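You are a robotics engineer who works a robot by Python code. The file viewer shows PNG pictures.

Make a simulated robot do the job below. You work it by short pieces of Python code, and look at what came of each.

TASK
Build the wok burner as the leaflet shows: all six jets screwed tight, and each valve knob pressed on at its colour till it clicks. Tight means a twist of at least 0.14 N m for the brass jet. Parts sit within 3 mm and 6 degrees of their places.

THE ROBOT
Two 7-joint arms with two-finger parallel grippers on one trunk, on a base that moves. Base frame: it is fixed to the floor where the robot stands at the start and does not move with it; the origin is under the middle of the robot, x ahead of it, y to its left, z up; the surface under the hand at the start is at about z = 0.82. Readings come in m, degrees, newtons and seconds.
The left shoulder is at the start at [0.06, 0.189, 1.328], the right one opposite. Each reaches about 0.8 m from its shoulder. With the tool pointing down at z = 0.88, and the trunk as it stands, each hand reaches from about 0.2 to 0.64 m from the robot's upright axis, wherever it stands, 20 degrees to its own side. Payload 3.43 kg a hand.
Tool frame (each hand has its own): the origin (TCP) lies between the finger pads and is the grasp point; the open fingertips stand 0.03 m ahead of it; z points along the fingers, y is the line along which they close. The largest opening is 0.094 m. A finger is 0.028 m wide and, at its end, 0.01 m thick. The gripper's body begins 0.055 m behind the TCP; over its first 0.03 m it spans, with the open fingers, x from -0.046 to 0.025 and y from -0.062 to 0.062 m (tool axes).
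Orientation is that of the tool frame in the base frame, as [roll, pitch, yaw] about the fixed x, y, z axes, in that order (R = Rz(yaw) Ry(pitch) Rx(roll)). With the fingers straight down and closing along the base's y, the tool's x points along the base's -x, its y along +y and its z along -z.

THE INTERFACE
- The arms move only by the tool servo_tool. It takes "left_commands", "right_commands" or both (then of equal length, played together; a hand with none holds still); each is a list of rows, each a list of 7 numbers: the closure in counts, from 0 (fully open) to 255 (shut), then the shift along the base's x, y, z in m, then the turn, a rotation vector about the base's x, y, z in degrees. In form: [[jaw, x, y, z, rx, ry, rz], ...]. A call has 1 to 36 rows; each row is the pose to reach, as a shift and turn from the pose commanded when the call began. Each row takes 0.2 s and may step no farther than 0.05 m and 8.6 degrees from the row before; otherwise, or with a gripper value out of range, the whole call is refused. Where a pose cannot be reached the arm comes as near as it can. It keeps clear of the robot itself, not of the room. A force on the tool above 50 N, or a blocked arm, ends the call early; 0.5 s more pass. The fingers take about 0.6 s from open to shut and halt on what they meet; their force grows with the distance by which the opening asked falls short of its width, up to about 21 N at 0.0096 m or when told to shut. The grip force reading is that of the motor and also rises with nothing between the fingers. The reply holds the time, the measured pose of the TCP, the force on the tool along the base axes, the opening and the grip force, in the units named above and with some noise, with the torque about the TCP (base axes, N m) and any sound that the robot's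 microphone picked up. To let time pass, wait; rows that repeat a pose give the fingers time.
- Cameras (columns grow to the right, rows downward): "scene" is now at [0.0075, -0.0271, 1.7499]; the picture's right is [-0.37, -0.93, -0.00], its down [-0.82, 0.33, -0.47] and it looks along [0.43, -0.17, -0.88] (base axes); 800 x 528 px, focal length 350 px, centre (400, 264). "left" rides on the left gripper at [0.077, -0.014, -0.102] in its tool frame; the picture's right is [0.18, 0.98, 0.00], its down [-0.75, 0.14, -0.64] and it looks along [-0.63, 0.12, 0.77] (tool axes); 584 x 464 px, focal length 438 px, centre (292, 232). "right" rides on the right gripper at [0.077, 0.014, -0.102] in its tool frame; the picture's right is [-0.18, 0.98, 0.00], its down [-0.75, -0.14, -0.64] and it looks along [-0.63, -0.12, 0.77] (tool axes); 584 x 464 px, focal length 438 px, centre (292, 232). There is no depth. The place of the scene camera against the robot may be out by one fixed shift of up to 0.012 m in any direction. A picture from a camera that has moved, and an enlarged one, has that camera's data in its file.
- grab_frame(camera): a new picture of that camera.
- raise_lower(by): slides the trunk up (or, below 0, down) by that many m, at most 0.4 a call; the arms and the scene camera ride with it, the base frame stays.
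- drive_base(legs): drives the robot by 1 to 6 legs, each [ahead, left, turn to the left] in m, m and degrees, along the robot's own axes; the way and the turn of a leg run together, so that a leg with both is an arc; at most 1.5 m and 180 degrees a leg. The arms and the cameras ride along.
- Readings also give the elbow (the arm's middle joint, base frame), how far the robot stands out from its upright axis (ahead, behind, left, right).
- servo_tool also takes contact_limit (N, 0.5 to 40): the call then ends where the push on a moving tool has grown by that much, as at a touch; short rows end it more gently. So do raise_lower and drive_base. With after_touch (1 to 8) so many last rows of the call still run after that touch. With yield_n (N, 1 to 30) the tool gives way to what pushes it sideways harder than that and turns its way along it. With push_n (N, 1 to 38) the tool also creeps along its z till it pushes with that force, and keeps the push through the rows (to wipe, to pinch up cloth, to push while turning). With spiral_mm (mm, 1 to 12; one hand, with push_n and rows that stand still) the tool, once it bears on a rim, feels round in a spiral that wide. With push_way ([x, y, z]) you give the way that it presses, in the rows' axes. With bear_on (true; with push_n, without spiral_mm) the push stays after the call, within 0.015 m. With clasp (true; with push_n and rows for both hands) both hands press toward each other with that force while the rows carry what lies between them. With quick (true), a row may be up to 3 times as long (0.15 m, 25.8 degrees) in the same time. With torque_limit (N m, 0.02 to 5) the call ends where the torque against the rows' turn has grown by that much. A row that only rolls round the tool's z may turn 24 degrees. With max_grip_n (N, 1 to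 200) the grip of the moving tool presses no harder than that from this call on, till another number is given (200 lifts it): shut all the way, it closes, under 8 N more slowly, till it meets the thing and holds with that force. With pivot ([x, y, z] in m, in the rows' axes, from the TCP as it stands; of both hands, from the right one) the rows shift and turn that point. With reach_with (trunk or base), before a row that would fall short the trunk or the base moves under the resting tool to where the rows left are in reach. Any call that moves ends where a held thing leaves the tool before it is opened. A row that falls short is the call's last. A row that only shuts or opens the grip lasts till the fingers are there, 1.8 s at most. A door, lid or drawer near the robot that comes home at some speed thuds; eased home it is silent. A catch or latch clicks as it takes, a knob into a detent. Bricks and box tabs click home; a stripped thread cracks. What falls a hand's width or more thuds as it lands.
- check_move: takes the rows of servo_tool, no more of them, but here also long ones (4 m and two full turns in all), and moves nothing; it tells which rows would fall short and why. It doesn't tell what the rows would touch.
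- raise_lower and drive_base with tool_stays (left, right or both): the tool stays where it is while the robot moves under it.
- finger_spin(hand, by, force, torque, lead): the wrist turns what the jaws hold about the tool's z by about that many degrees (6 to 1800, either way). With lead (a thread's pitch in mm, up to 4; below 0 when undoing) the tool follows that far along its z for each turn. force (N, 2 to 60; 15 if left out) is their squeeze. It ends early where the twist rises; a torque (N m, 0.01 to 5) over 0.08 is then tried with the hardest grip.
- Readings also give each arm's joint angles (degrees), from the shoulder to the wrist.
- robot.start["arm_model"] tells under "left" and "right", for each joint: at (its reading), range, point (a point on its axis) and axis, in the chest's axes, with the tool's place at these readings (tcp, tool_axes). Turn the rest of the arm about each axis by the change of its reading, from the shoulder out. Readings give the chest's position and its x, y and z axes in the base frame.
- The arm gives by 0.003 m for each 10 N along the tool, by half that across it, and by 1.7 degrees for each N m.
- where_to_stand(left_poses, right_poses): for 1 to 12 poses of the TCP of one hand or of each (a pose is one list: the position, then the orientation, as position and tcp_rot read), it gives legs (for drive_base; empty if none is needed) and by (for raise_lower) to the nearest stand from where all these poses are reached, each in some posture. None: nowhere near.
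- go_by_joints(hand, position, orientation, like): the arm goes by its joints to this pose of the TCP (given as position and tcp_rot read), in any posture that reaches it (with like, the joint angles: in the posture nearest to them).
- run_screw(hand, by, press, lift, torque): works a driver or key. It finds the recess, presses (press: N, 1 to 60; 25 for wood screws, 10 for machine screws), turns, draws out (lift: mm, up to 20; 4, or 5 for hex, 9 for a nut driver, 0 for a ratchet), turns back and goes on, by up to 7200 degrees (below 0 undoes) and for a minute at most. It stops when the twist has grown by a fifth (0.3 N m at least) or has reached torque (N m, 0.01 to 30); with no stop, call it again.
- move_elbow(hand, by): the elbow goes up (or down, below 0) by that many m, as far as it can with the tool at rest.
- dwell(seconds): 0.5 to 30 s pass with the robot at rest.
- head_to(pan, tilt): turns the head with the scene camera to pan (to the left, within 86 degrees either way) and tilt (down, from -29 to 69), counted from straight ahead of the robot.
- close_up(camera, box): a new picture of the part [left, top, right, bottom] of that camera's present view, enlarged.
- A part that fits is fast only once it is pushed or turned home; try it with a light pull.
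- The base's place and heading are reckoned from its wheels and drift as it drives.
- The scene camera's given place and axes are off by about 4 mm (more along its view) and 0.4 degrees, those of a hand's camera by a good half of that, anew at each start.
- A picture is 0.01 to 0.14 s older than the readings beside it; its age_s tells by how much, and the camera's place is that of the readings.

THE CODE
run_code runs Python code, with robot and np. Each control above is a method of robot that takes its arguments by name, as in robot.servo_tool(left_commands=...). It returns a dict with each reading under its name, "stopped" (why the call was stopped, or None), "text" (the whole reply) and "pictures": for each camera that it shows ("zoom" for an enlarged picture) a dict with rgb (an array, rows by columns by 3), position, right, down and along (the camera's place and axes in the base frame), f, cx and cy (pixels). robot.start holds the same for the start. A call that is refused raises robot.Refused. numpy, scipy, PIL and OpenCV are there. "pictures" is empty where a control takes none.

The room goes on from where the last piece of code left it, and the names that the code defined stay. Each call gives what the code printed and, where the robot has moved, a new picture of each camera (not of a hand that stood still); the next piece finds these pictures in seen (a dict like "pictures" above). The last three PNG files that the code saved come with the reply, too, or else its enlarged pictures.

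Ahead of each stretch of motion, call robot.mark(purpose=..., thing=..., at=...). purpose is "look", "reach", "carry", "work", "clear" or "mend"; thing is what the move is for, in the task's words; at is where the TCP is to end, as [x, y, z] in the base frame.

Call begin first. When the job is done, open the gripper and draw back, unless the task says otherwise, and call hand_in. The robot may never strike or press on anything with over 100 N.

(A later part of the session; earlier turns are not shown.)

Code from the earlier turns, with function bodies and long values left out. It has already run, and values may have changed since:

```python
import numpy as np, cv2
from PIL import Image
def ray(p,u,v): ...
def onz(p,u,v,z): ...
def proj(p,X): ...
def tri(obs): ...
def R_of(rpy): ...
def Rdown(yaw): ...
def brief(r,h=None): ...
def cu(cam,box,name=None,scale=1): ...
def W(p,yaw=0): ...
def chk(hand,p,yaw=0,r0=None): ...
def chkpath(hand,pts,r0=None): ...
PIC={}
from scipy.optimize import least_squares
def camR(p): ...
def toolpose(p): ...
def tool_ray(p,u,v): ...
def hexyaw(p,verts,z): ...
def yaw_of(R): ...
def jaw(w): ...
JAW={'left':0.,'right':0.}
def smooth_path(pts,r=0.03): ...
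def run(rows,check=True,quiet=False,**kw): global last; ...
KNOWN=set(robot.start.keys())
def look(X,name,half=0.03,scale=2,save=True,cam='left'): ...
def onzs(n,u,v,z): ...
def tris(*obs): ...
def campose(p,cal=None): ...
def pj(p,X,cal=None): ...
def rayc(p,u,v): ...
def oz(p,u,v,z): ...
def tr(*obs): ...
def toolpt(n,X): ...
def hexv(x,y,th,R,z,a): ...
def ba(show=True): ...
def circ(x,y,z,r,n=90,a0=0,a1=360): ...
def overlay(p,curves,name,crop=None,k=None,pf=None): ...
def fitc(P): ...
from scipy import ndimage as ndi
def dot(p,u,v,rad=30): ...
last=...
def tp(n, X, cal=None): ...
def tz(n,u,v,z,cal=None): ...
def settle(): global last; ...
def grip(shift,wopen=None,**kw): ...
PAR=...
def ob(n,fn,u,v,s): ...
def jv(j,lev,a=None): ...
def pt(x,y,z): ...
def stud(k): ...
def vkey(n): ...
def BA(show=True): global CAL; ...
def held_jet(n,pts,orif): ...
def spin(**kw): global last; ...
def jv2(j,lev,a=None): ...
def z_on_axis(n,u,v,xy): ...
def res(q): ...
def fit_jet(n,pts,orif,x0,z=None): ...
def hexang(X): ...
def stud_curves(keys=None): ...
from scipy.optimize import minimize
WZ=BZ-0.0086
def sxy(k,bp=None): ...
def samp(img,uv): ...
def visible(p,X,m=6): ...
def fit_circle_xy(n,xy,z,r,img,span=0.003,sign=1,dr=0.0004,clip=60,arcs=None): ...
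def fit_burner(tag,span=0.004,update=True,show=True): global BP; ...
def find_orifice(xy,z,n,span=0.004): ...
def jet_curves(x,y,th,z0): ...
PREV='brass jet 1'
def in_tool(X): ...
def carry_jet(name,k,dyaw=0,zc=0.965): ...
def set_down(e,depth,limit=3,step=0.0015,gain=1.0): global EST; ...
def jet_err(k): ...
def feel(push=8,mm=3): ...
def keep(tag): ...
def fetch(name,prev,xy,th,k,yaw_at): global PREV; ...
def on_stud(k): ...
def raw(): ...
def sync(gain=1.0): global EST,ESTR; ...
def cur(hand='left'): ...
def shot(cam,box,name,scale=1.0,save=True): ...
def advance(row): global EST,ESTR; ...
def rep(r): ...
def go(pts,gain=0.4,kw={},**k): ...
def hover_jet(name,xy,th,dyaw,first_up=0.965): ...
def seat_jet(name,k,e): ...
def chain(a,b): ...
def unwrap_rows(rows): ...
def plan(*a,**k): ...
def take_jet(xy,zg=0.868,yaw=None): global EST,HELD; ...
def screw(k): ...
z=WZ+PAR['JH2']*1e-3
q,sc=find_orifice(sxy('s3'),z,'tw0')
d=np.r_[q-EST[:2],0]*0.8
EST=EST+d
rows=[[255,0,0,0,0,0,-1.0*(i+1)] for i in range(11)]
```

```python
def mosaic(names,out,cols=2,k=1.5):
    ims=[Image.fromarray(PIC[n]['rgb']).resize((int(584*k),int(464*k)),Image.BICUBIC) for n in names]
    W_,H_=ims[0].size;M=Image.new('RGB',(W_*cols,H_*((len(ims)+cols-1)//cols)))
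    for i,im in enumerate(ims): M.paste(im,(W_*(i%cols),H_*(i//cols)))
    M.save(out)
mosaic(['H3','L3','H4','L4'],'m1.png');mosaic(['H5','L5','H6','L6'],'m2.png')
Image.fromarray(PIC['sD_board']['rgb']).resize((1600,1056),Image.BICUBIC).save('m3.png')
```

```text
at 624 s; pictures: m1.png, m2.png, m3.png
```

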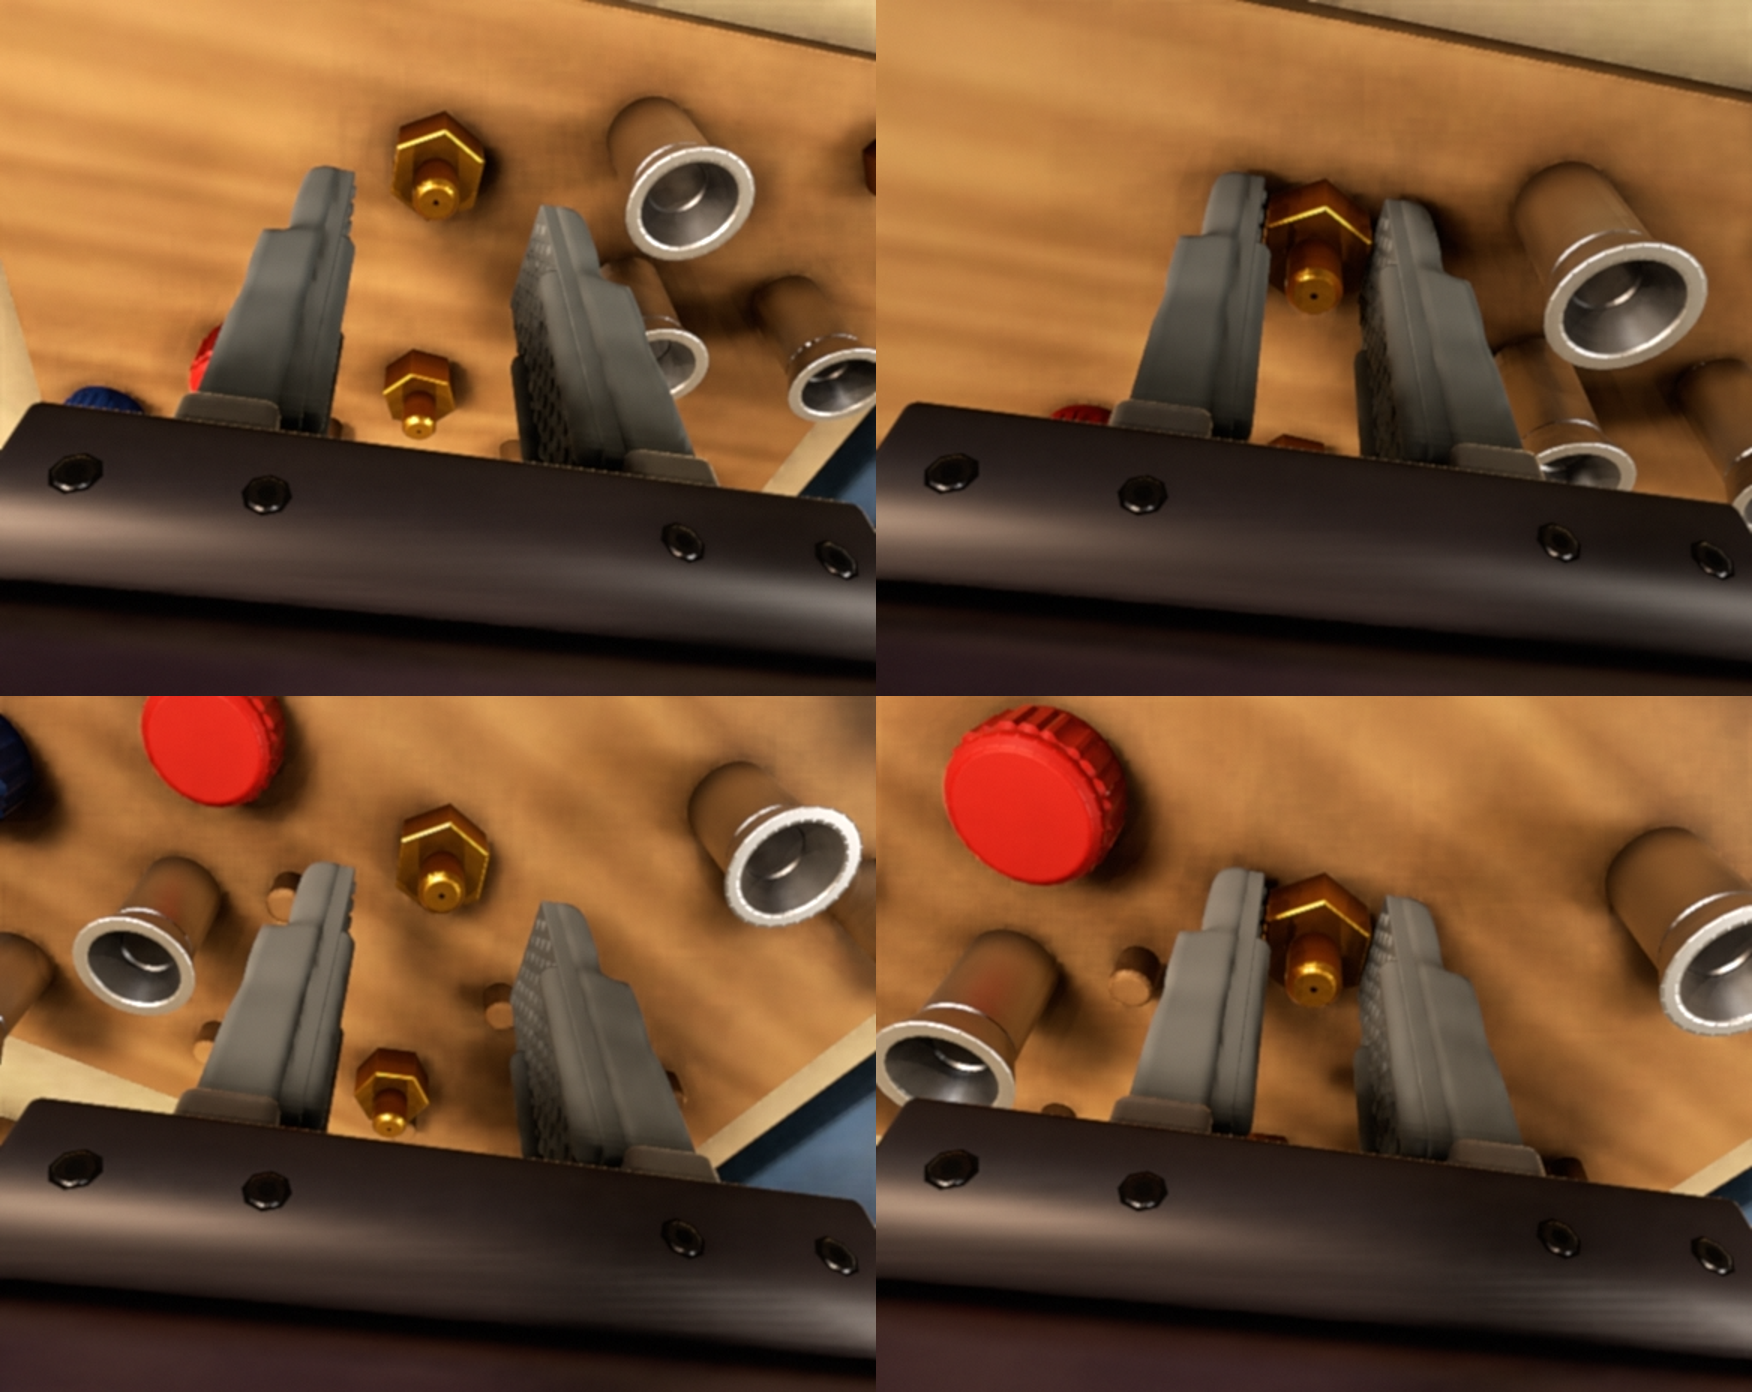

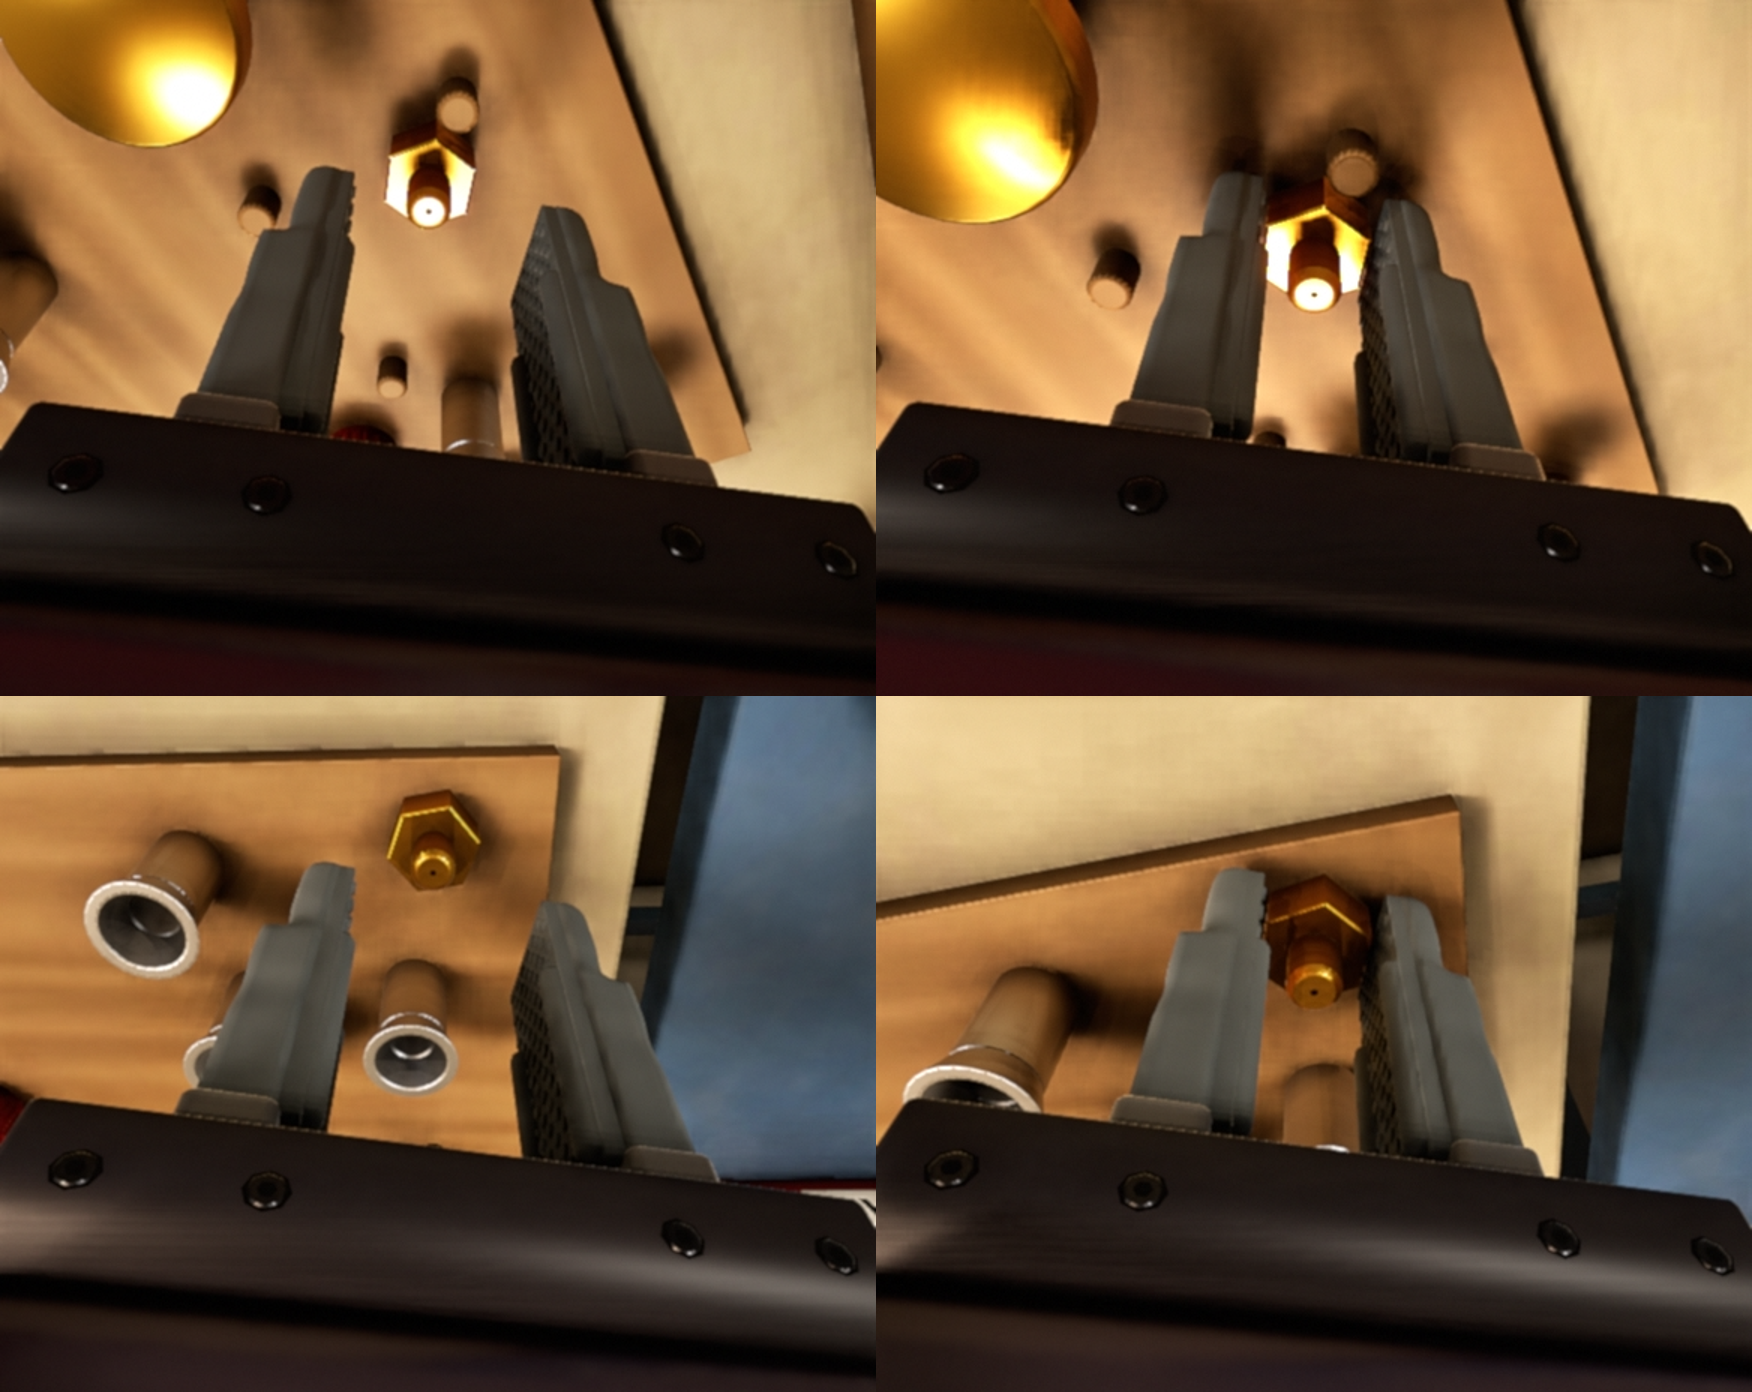

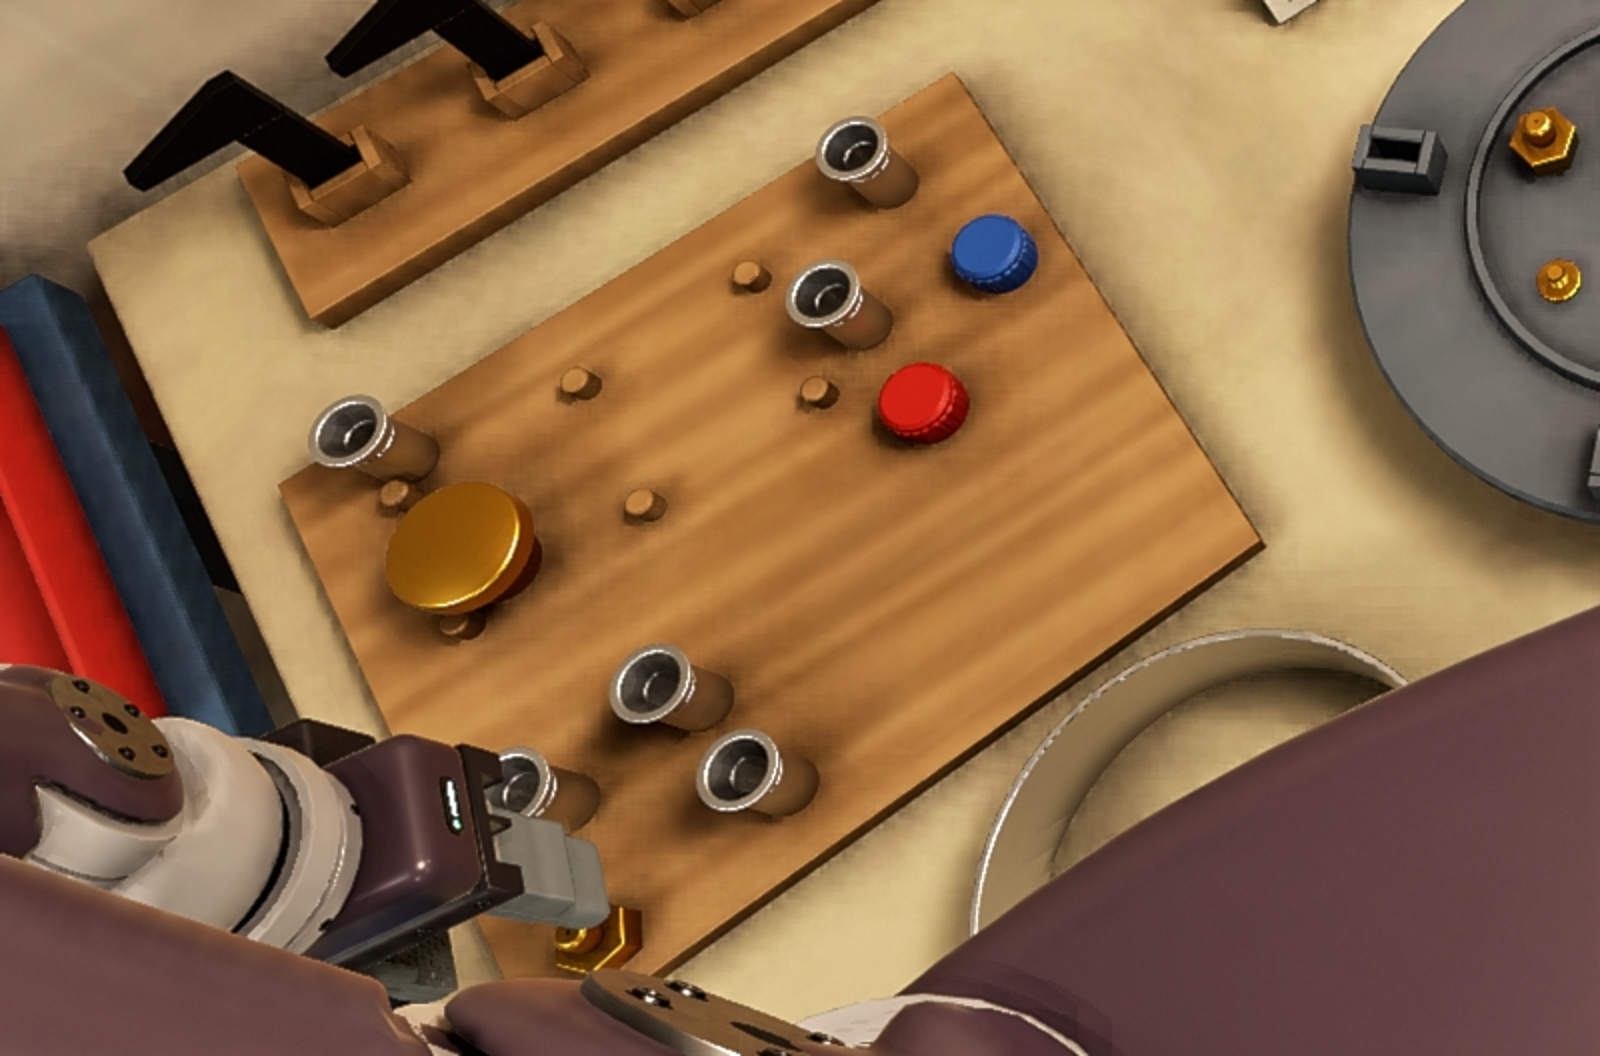

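```python
k_=4/3
print('t0',tr(('H3',690*k_,203*k_),('L3',749*k_,306*k_),('H6',141*k_,231*k_)))
print('t3',tr(('H4',134*k_,269*k_),('L4',69*k_,371*k_),('lA_p',685,757)))
def fit_circ(pts,x0,fixz=None):
    def res(q):
        z=q[2] if fixz is None else fixz
        return [np.linalg.norm(oz(n,u,v,z)[:2]-q[:2])-q[3] for n,u,v in pts]+[(q[2]-x0[2])*1e-3]
    s=least_squares(res,x0,x_scale=1e-3);return s.x,np.round(s.fun[:-1]*1e3,1)
cp=[('H5',u*k_,v*k_) for u,v in [(0,35),(50,105),(100,137),(160,147),(210,125),(235,70),(232,20)]]+[('L5',(u-876)*k_,v*k_) for u,v in [(876,188),(920,212),(975,223),(1030,208),(1066,165),(1075,110),(1060,50),(1030,0)]]+[('h1_full',u,v) for u,v in [(1035,657),(1080,633),(1130,629),(1168,637)]]
cap,e_=fit_circ(cp,[0.695,0.02,0.865,0.026]);print(cap,e_)
print('disc bottom',[ (z,np.round([np.linalg.norm(oz('h1_full',u,v,z)[:2]-cap[:2]) for u,v in [(1020,650),(1060,615),(1120,601),(1168,607)]],4)) for z in (0.852,0.856,0.86)])
print('stem',np.round([np.linalg.norm(oz('h1_full',u,v,0.832)[:2]-cap[:2]) for u,v in [(1015,610),(1040,577),(1075,567),(1110,575)]],4))
```

```text
t0 (array([ 0.5374, -0.0351,  0.8743]), [[-2.0, -7.7], [2.3, 5.6], [1.5, 2.7]])
t3 (array([ 0.6947, -0.1338,  0.8734]), [[-6.3, -0.3], [7.2, 3.2], [-0.7, -2.1]])
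[0.6859 0.023  0.8649 0.0238] [ 1.6  1.4  1.1  0.5 -0.2 -0.8 -0.5 -1.4 -0.6 -0.3 -0.5 -0.7 -0.2  0.4  0.9  1.7  1.1 -1.7 -1.8]
disc bottom [(0.852, array([0.0197, 0.0179, 0.0198, 0.0256])), (0.856, array([0.0224, 0.0237, 0.0241, 0.0263])), (0.86, array([0.0263, 0.0294, 0.0289, 0.0284]))]
stem [0.0145 0.0123 0.0132 0.0166]
at 624 s; pictures: none, as the robot has not moved
```

```python
robot.mark(purpose='reach',thing='centre cap',at=[0.687,0.022,0.883])
run([[jaw(0.04),0,0,0,0,0,0]],check=False,quiet=True)
go([(*EST[:2],0.965),(0.687,0.022,0.965),(0.687,0.022,0.92)],yaw=-25,w=0.066,r=0.04,rot_span=(0.1,0.88),jaw_span=(0.3,0.7))
print(last['left_joint angles'])
look([0.687,0.022,0.855],'capH',0.036);keep('Hc')
```

```text
t 630.0 tcp [0.689  0.0219 0.9196] rd [0.6887, 0.025, 0.9186] yaw -25.2 tilt(0.05,0.07) F [-0.13, -0.23, -0.02] T [0.0, -0.01, -0.01] w 0.0659 g 0.0 J7 -44.1 stopped: None {}
  est-target [ 0.7  0.6 -0.4]
[34.5, 62.7, 25.3, 68.1, -0.3, 23.8, -44.1]
at 630 s; pictures: scene, left, capH.png
```

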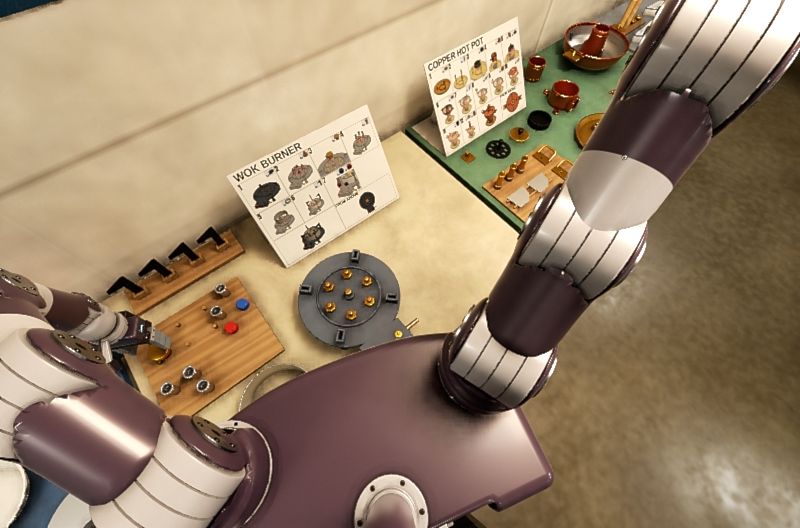

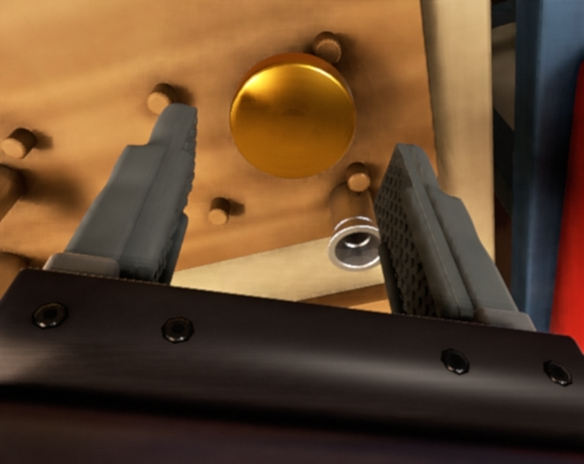

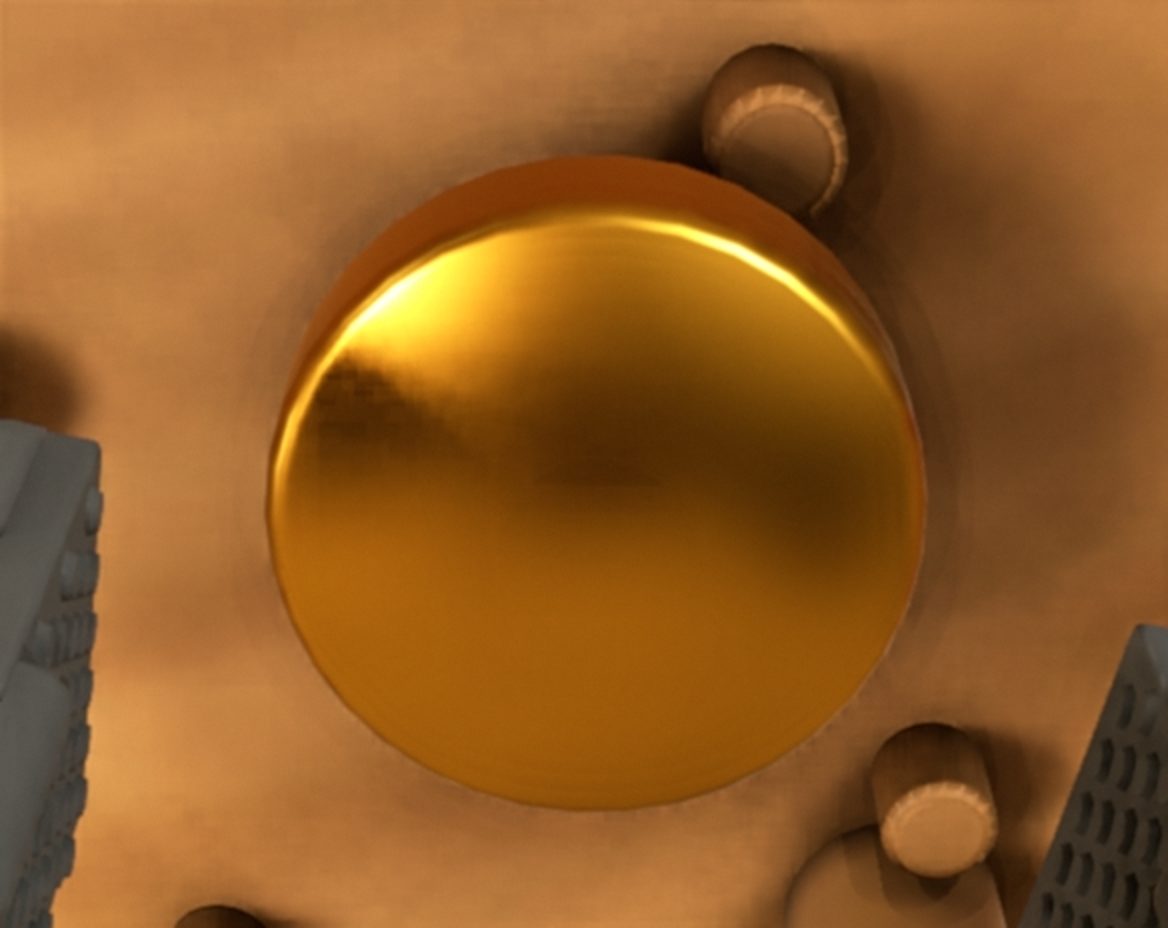

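```python
cp2=[('capH',u,v) for u,v in [(266,520),(292,620),(350,715),(450,785),(600,811),(740,782),(850,700),(912,590),(926,490),(290,405),(370,295),(480,228),(600,207),(730,230),(850,320)]]
cap,e_=fit_circ(cp2+cp[:15],[0.687,0.022,0.865,0.024]);print(cap,e_)
cap1,e_=fit_circ(cp2,cap,fixz=cap[2]);print(cap1,e_)
for z in (0.854,0.856,0.858,0.86): print(z,np.round([np.linalg.norm(oz('capH',u,v,z)[:2]-cap1[:2]) for u,v in [(590,154),(450,188),(730,180)]],4))
# centre post: boss top and post radius from c1_n3
C=np.array([PAR['bx'],PAR['by']])*1e-3;C=oz('c1_n3',614,250,PAR['cz']*1e-3)[:2]
for z in (0.892,0.895,0.898): print(z,'post base',np.round([np.linalg.norm(oz('c1_n3',u,v,z)[:2]-C) for u,v in [(560,40),(422,170),(470,80),(620,58)]],4),'boss',np.round([np.linalg.norm(oz('c1_n3',u,v,z)[:2]-C) for u,v in [(745,110),(330,190),(380,325),(480,363),(400,20)]],4))
print('post top r',np.round([np.linalg.norm(oz('c1_n3',u,v,PAR['cz']*1e-3-0.0015)[:2]-C) for u,v in [(742,215),(472,280),(580,374),(640,104)]],4))
print('t5',oz('Hc',712,492,0.874))
```

```text
[0.6862 0.0236 0.8658 0.0243] [ 0.9  0.6  1.   0.9  0.2  0.2 -0.1 -0.2 -0.   0.5  0.2  0.2  0.1  0.1 -0.3  0.5  0.7  0.7  0.4 -0.2 -0.9 -0.7 -2.1 -1.1 -0.6 -0.6 -0.7 -0.3  0.1
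  0.4]
[0.6863 0.0231 0.8658 0.0246] [ 0.2 -0.1  0.2  0.3 -0.3 -0.1 -0.1 -0.   0.2 -0.1 -0.2 -0.1  0.   0.2 -0.1]
0.854 [0.0243 0.0244 0.0245]
0.856 [0.025  0.0249 0.0251]
0.858 [0.0256 0.0255 0.0257]
0.86 [0.0263 0.0261 0.0262]
0.892 post base [0.0068 0.007  0.0064 0.0075] boss [0.0142 0.0132 0.0143 0.0146 0.0127]
0.895 post base [0.0074 0.0076 0.0074 0.0075] boss [0.0132 0.0137 0.0139 0.0135 0.0136]
0.898 post base [0.0082 0.0084 0.0085 0.0076] boss [0.0122 0.0142 0.0136 0.0125 0.0145]
post top r [0.0078 0.0079 0.008  0.0077]
t5 [0.7472 0.0375 0.874 ]
at 630 s; pictures: none, as the robot has not moved
```

```python
go([(0.6863,0.0231,0.883)],v=0.016)
r=grip(np.zeros(3));settle();sync(0.3)
look([0.6863,0.0231,0.86],'capG',0.034,save=False)
overlay('capG',[circ(0.6863,0.0231,0.8658,0.0246),circ(0.6863,0.0231,0.855,0.0246)],'capG.png')
```

```text
t 631.7 tcp [0.685  0.0247 0.8832] rd [0.6862, 0.0243, 0.882] yaw -25.2 tilt(-0.10,0.14) F [-0.02, -0.01, -0.19] T [0.01, 0.03, 0.01] w 0.0659 g 0.1 J7 -44.2 stopped: None {}
  est-target [-0.3  0.6 -0.2]
t 633.0 tcp [0.6847 0.0246 0.8834] rd [0.6859, 0.0242, 0.8821] yaw -25.2 tilt(-0.17,0.15) F [0.51, 0.23, 0.13] T [-0.08, -0.03, -0.01] w 0.0492 g 21.3 J7 -44.1 stopped: None {}
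at 634 s; pictures: scene, left, capG.png
```

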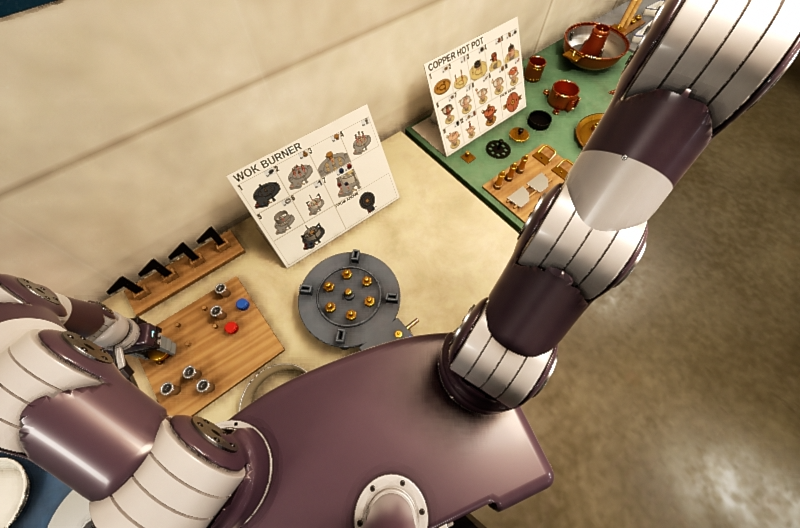

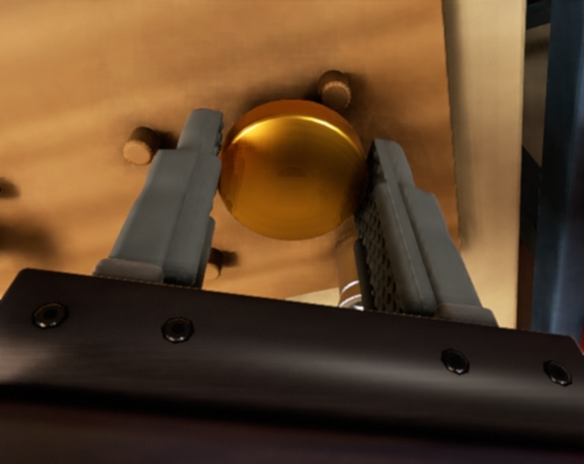

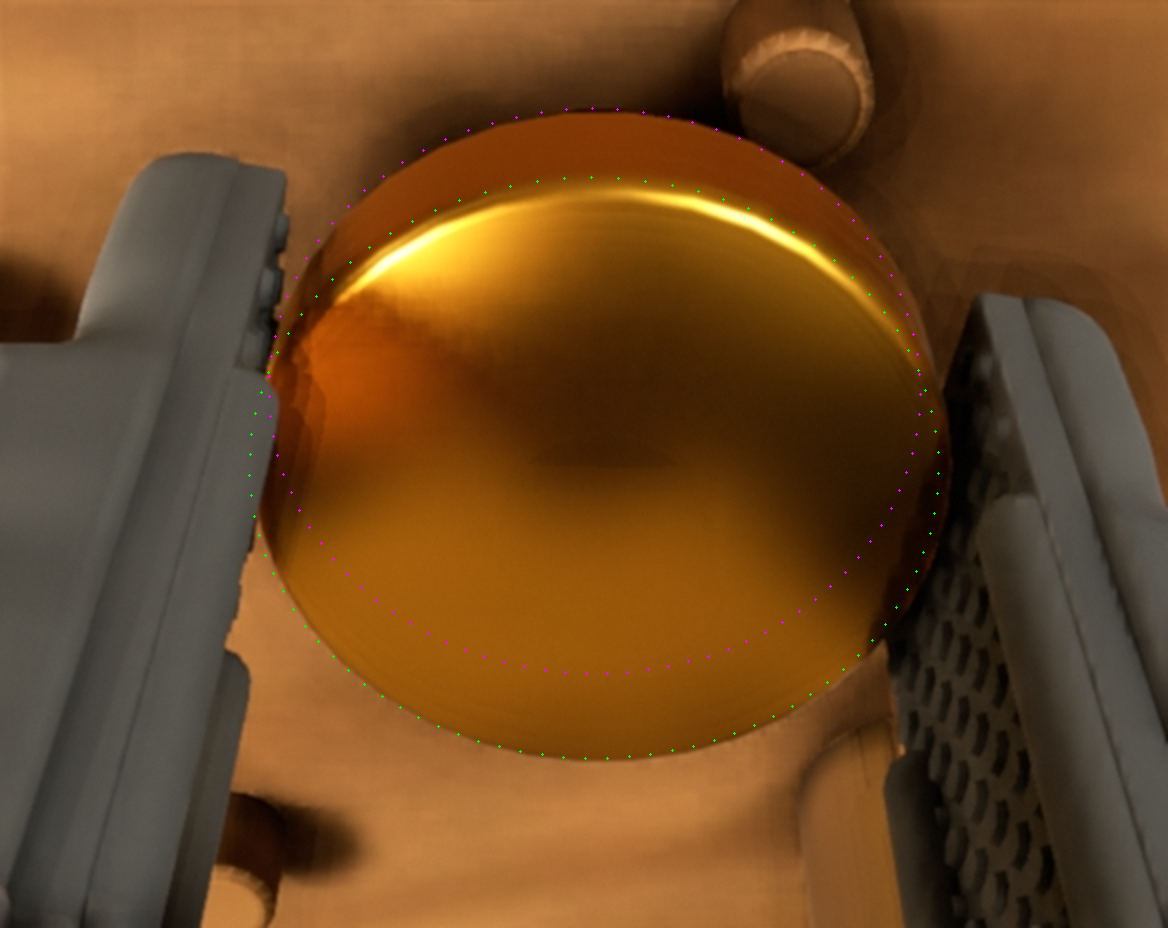

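```python
HELD=in_tool([0.6863,0.0231,0.832])+np.array([-0.0002,0.0006,0]);print(HELD*1e3)
BP=np.array([0.5223,-0.4332,32.85]);CZ=PAR['cz']*1e-3
def carry(name,xy,zbot,zc,dyaw=0,r=0.03,zend=None):
    t,R=cur();y1=yaw_of(R)+dyaw;o=Rdown(y1).apply(HELD);T=np.r_[xy,zbot]-o
    robot.mark(purpose='carry',thing=name,at=[T[0],T[1],T[2]-(zend or 0.018)])
    go([(*EST[:2],zc),(*T[:2],zc),T],dyaw=dyaw,r=r,rot_span=(0.1,0.85))
def held_err(xy,z):
    t,R=cur();e=t+R.apply(HELD)-np.r_[xy,z];print('held bottom minus target (mm)',e*1e3);return e
carry('centre cap',sxy('c'),CZ+0.004,0.99)
fit_burner('b');e=held_err(sxy('c'),CZ)
```

```text
[-1.0916  0.0619 50.8163]
t 639.4 tcp [ 0.5216 -0.4318  0.9686] rd [0.5213, -0.4319, 0.9681] yaw -25.0 tilt(-0.01,0.12) F [0.15, -0.17, -3.05] T [0.02, 0.0, 0.0] w 0.0492 g 20.6 J7 25.7 stopped: None {}
  est-target [0.1 0.4 0.3]
s5 jet [ 3.02 -3.12] 0.27
s0 jet [-1.69 -2.62] 0.14
s1 jet [-3.1  -1.81] 0.34
s2 jet [-0.5   0.52] 1.0
s4 jet [-0.26  0.62] 0.97
burner shift [-0.4   0.53 -0.09] res [ 0.05  0.08 -0.05 -0.08]
held bottom minus target (mm) [ 0.4674 -0.1094  4.3047]
at 639 s; pictures: scene, left, b.png
```

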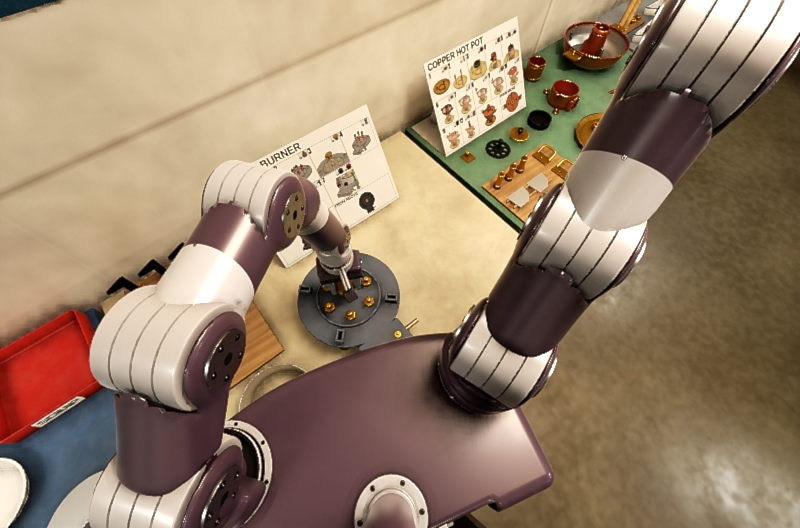

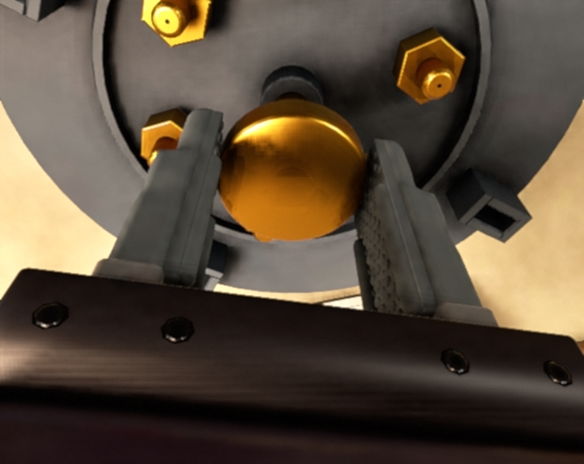

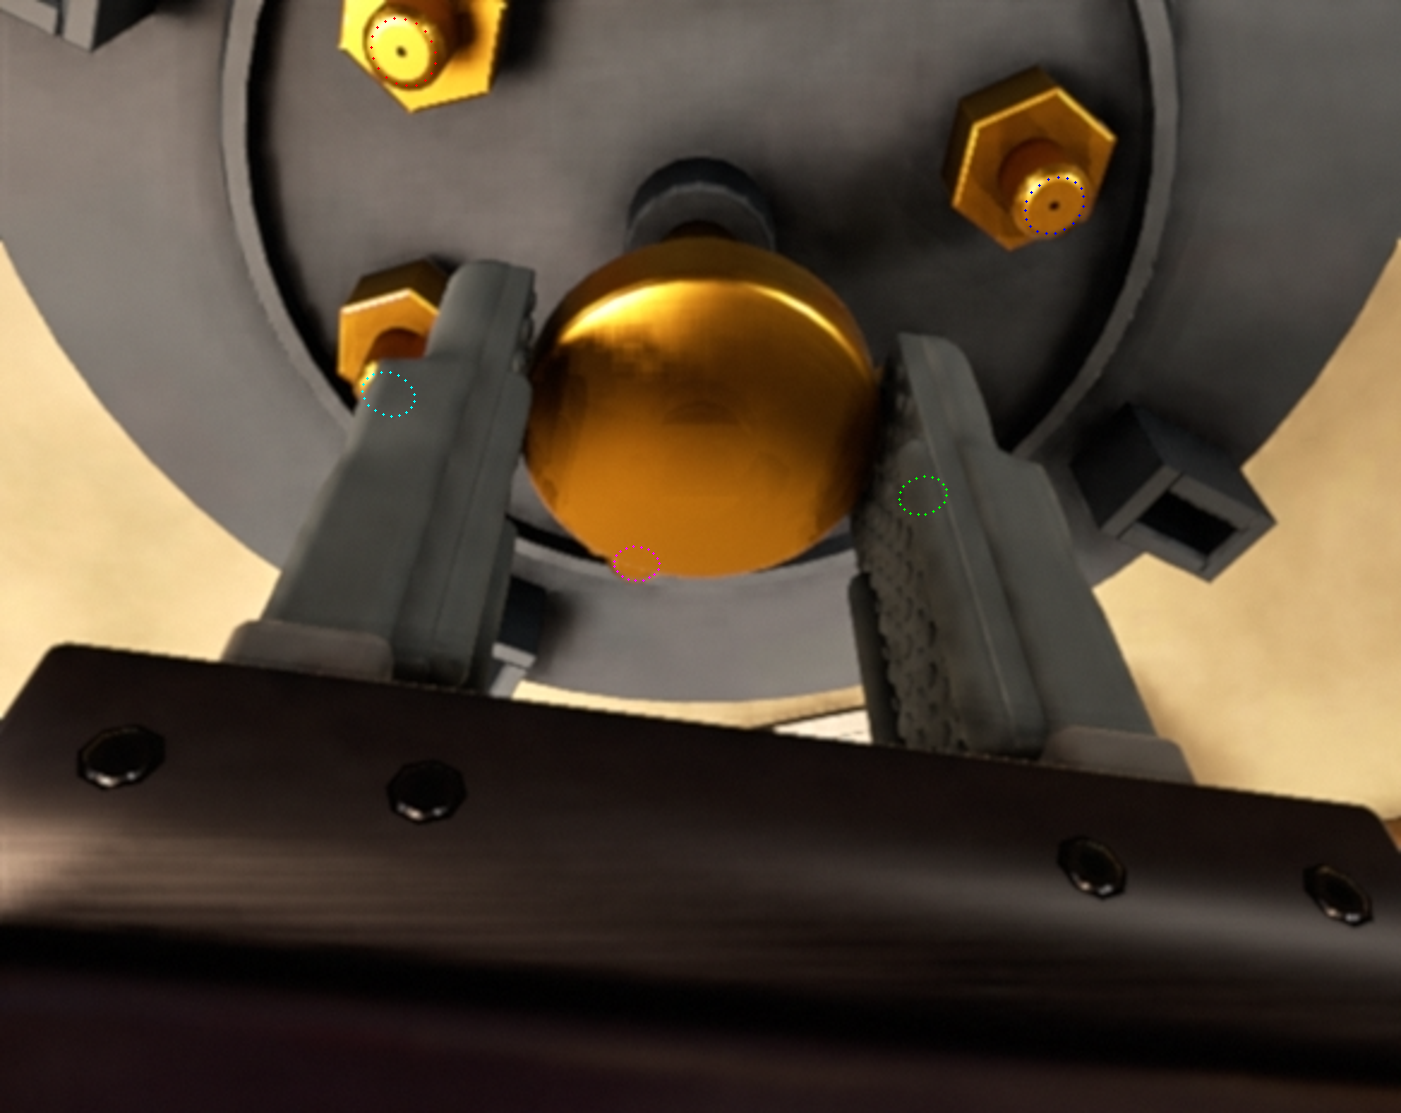

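```python
def lower(e,depth,limit=6,step=0.003):
    n=int(np.ceil((e[2]+depth)/step));j=JAW['left']
    rows=[[j,-e[0],-e[1],-min(step*(i+0.5),e[2]+depth),0,0,0] for i in range(n+1)]
    r=run(rows,check=False,quiet=True,contact_limit=limit);print('touch' if r['stopped'] else 'no touch',{k:v for k,v in r.items() if k not in KNOWN and 'allow' not in k and 'mean' not in k and 'stopped' not in k});settle();sync();rep(last);return r
lower(e,0.021);e=held_err(sxy('c'),CZ)
look([*sxy('c'),0.915],'capS',0.04);
```

```text
touch {}
t 642.5 tcp [ 0.5231 -0.4342  0.9426] rd [0.5214, -0.4327, 0.9447] yaw -25.2 tilt(0.04,0.02) F [-0.02, 0.12, -2.73] T [0.01, 0.0, -0.03] w 0.0492 g 20.9 J7 25.7 stopped: None {}
held bottom minus target (mm) [  1.3941  -1.1433 -19.9354]
at 643 s; pictures: scene, left, capS.png
```

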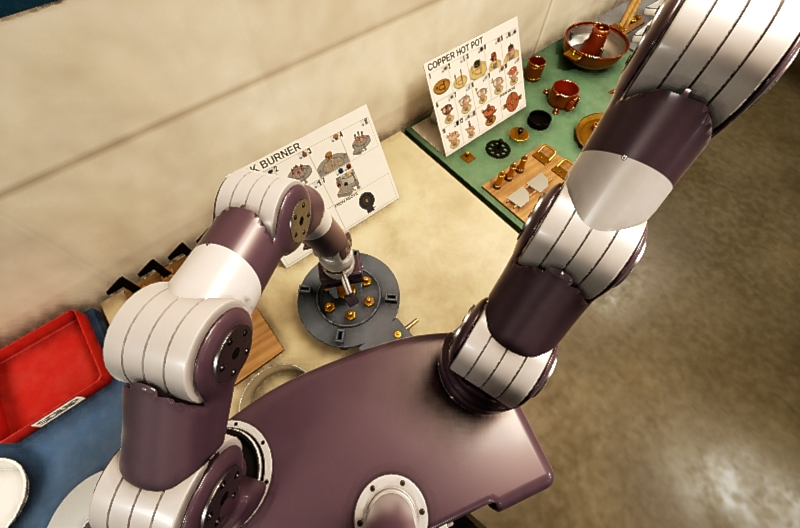

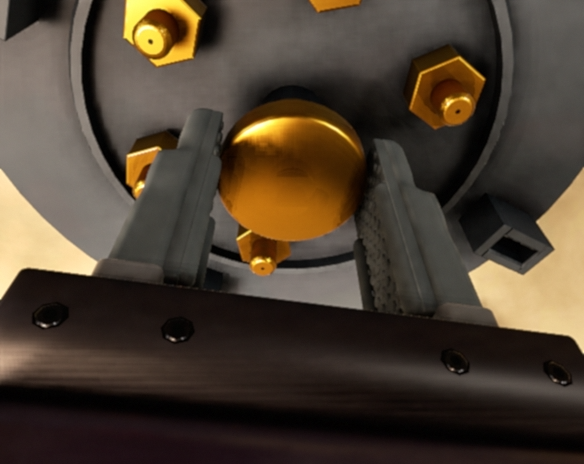

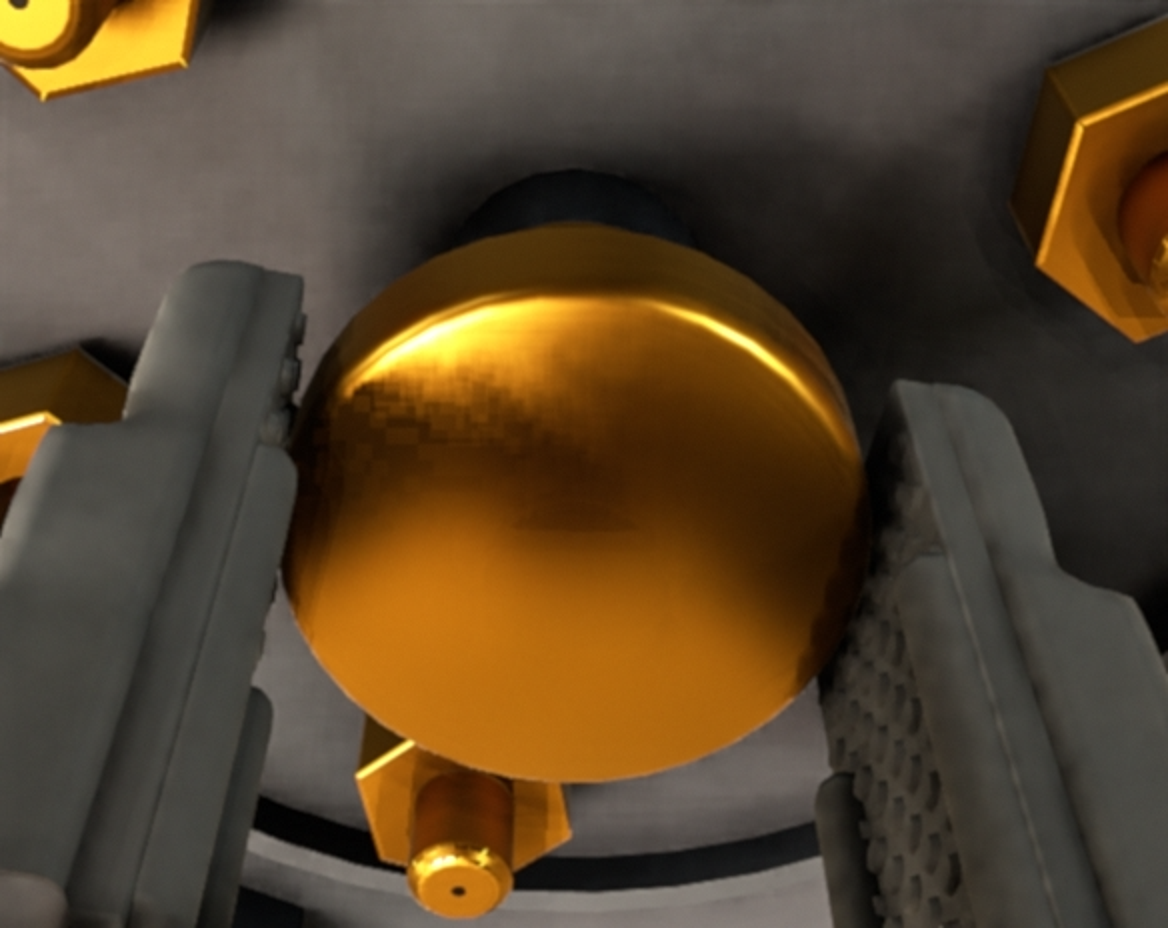

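```python
TZ=0.874
def find_tube(xy,z,n,span=0.004):
    p=look([*xy,z-0.008],n,0.026,save=False);f=p['rgb'].astype(float);img=ndi.gaussian_filter(f[...,2],1)
    a=np.linspace(0,2*np.pi,72,endpoint=False);U=np.stack([np.cos(a),np.sin(a),0*a],1)
    def sc(d,r=0.01235):
        c=np.array([xy[0]+d[0]*1e-3,xy[1]+d[1]*1e-3,z]);S=lambda rr:samp(img,pj(p,c+U*rr)/2)
        return -(np.tanh((S(r+0.0007)-S(r+0.0017))/60).mean()+np.tanh((S(r-0.0007)-S(r-0.0017))/60).mean())/2
    g=np.arange(-span*1e3,span*1e3+.01,0.5);best=min(((sc((x,y)),x,y) for x in g for y in g))
    s=minimize(sc,best[1:],method='Nelder-Mead',options=dict(xatol=.02,fatol=1e-4,initial_simplex=np.array(best[1:])+np.array([[0,0],[.3,0],[0,.3]])))
    return np.array(xy)+s.x*1e-3,-s.fun
def tube_curves(xy,ztop): return [circ(*xy,ztop,0.0135,50),circ(*xy,ztop,0.0112,50),circ(*xy,ztop-(TZ-0.832),0.0115,50)]
def hover_tube(name,xy,wopen,zup,yaw=-25):
    robot.mark(purpose='clear',thing=PREV,at=[*EST[:2],zup])
    run([[jaw(wopen),0,0,0,0,0,0]],check=False,quiet=True)
    robot.mark(purpose='reach',thing=name,at=[*xy,0.884])
    go([(*EST[:2],zup),(*xy,zup-0.01),(*xy,0.918)],yaw=yaw,w=0.04,r=0.035,rot_span=(0.1,0.88),jaw_span=(0.25,0.7))
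    q,sc=find_tube(xy,TZ,'hov');print('tube at',q,sc);overlay('hov',tube_curves(q,TZ),'hov.png');return q,sc
PREV='centre cap'
q,sc=hover_tube('tube 1',(0.5374,-0.0351),0.062,0.985);keep('Ht0')
shot('scene',[290,245,420,355],'sE_b',1.5);
```

```text
t 648.0 tcp [ 0.5377 -0.0352  0.9183] rd [0.5372, -0.0349, 0.9168] yaw -24.8 tilt(-0.02,-0.12) F [0.11, -0.16, 0.06] T [-0.02, -0.03, 0.01] w 0.04 g 0.0 J7 -44.6 stopped: None {}
  est-target [ 0.   0.  -0.2]
tube at [ 0.5372 -0.0342] 0.41802554872641773
at 648 s; pictures: scene, left, hov.png, sE_b.png
```

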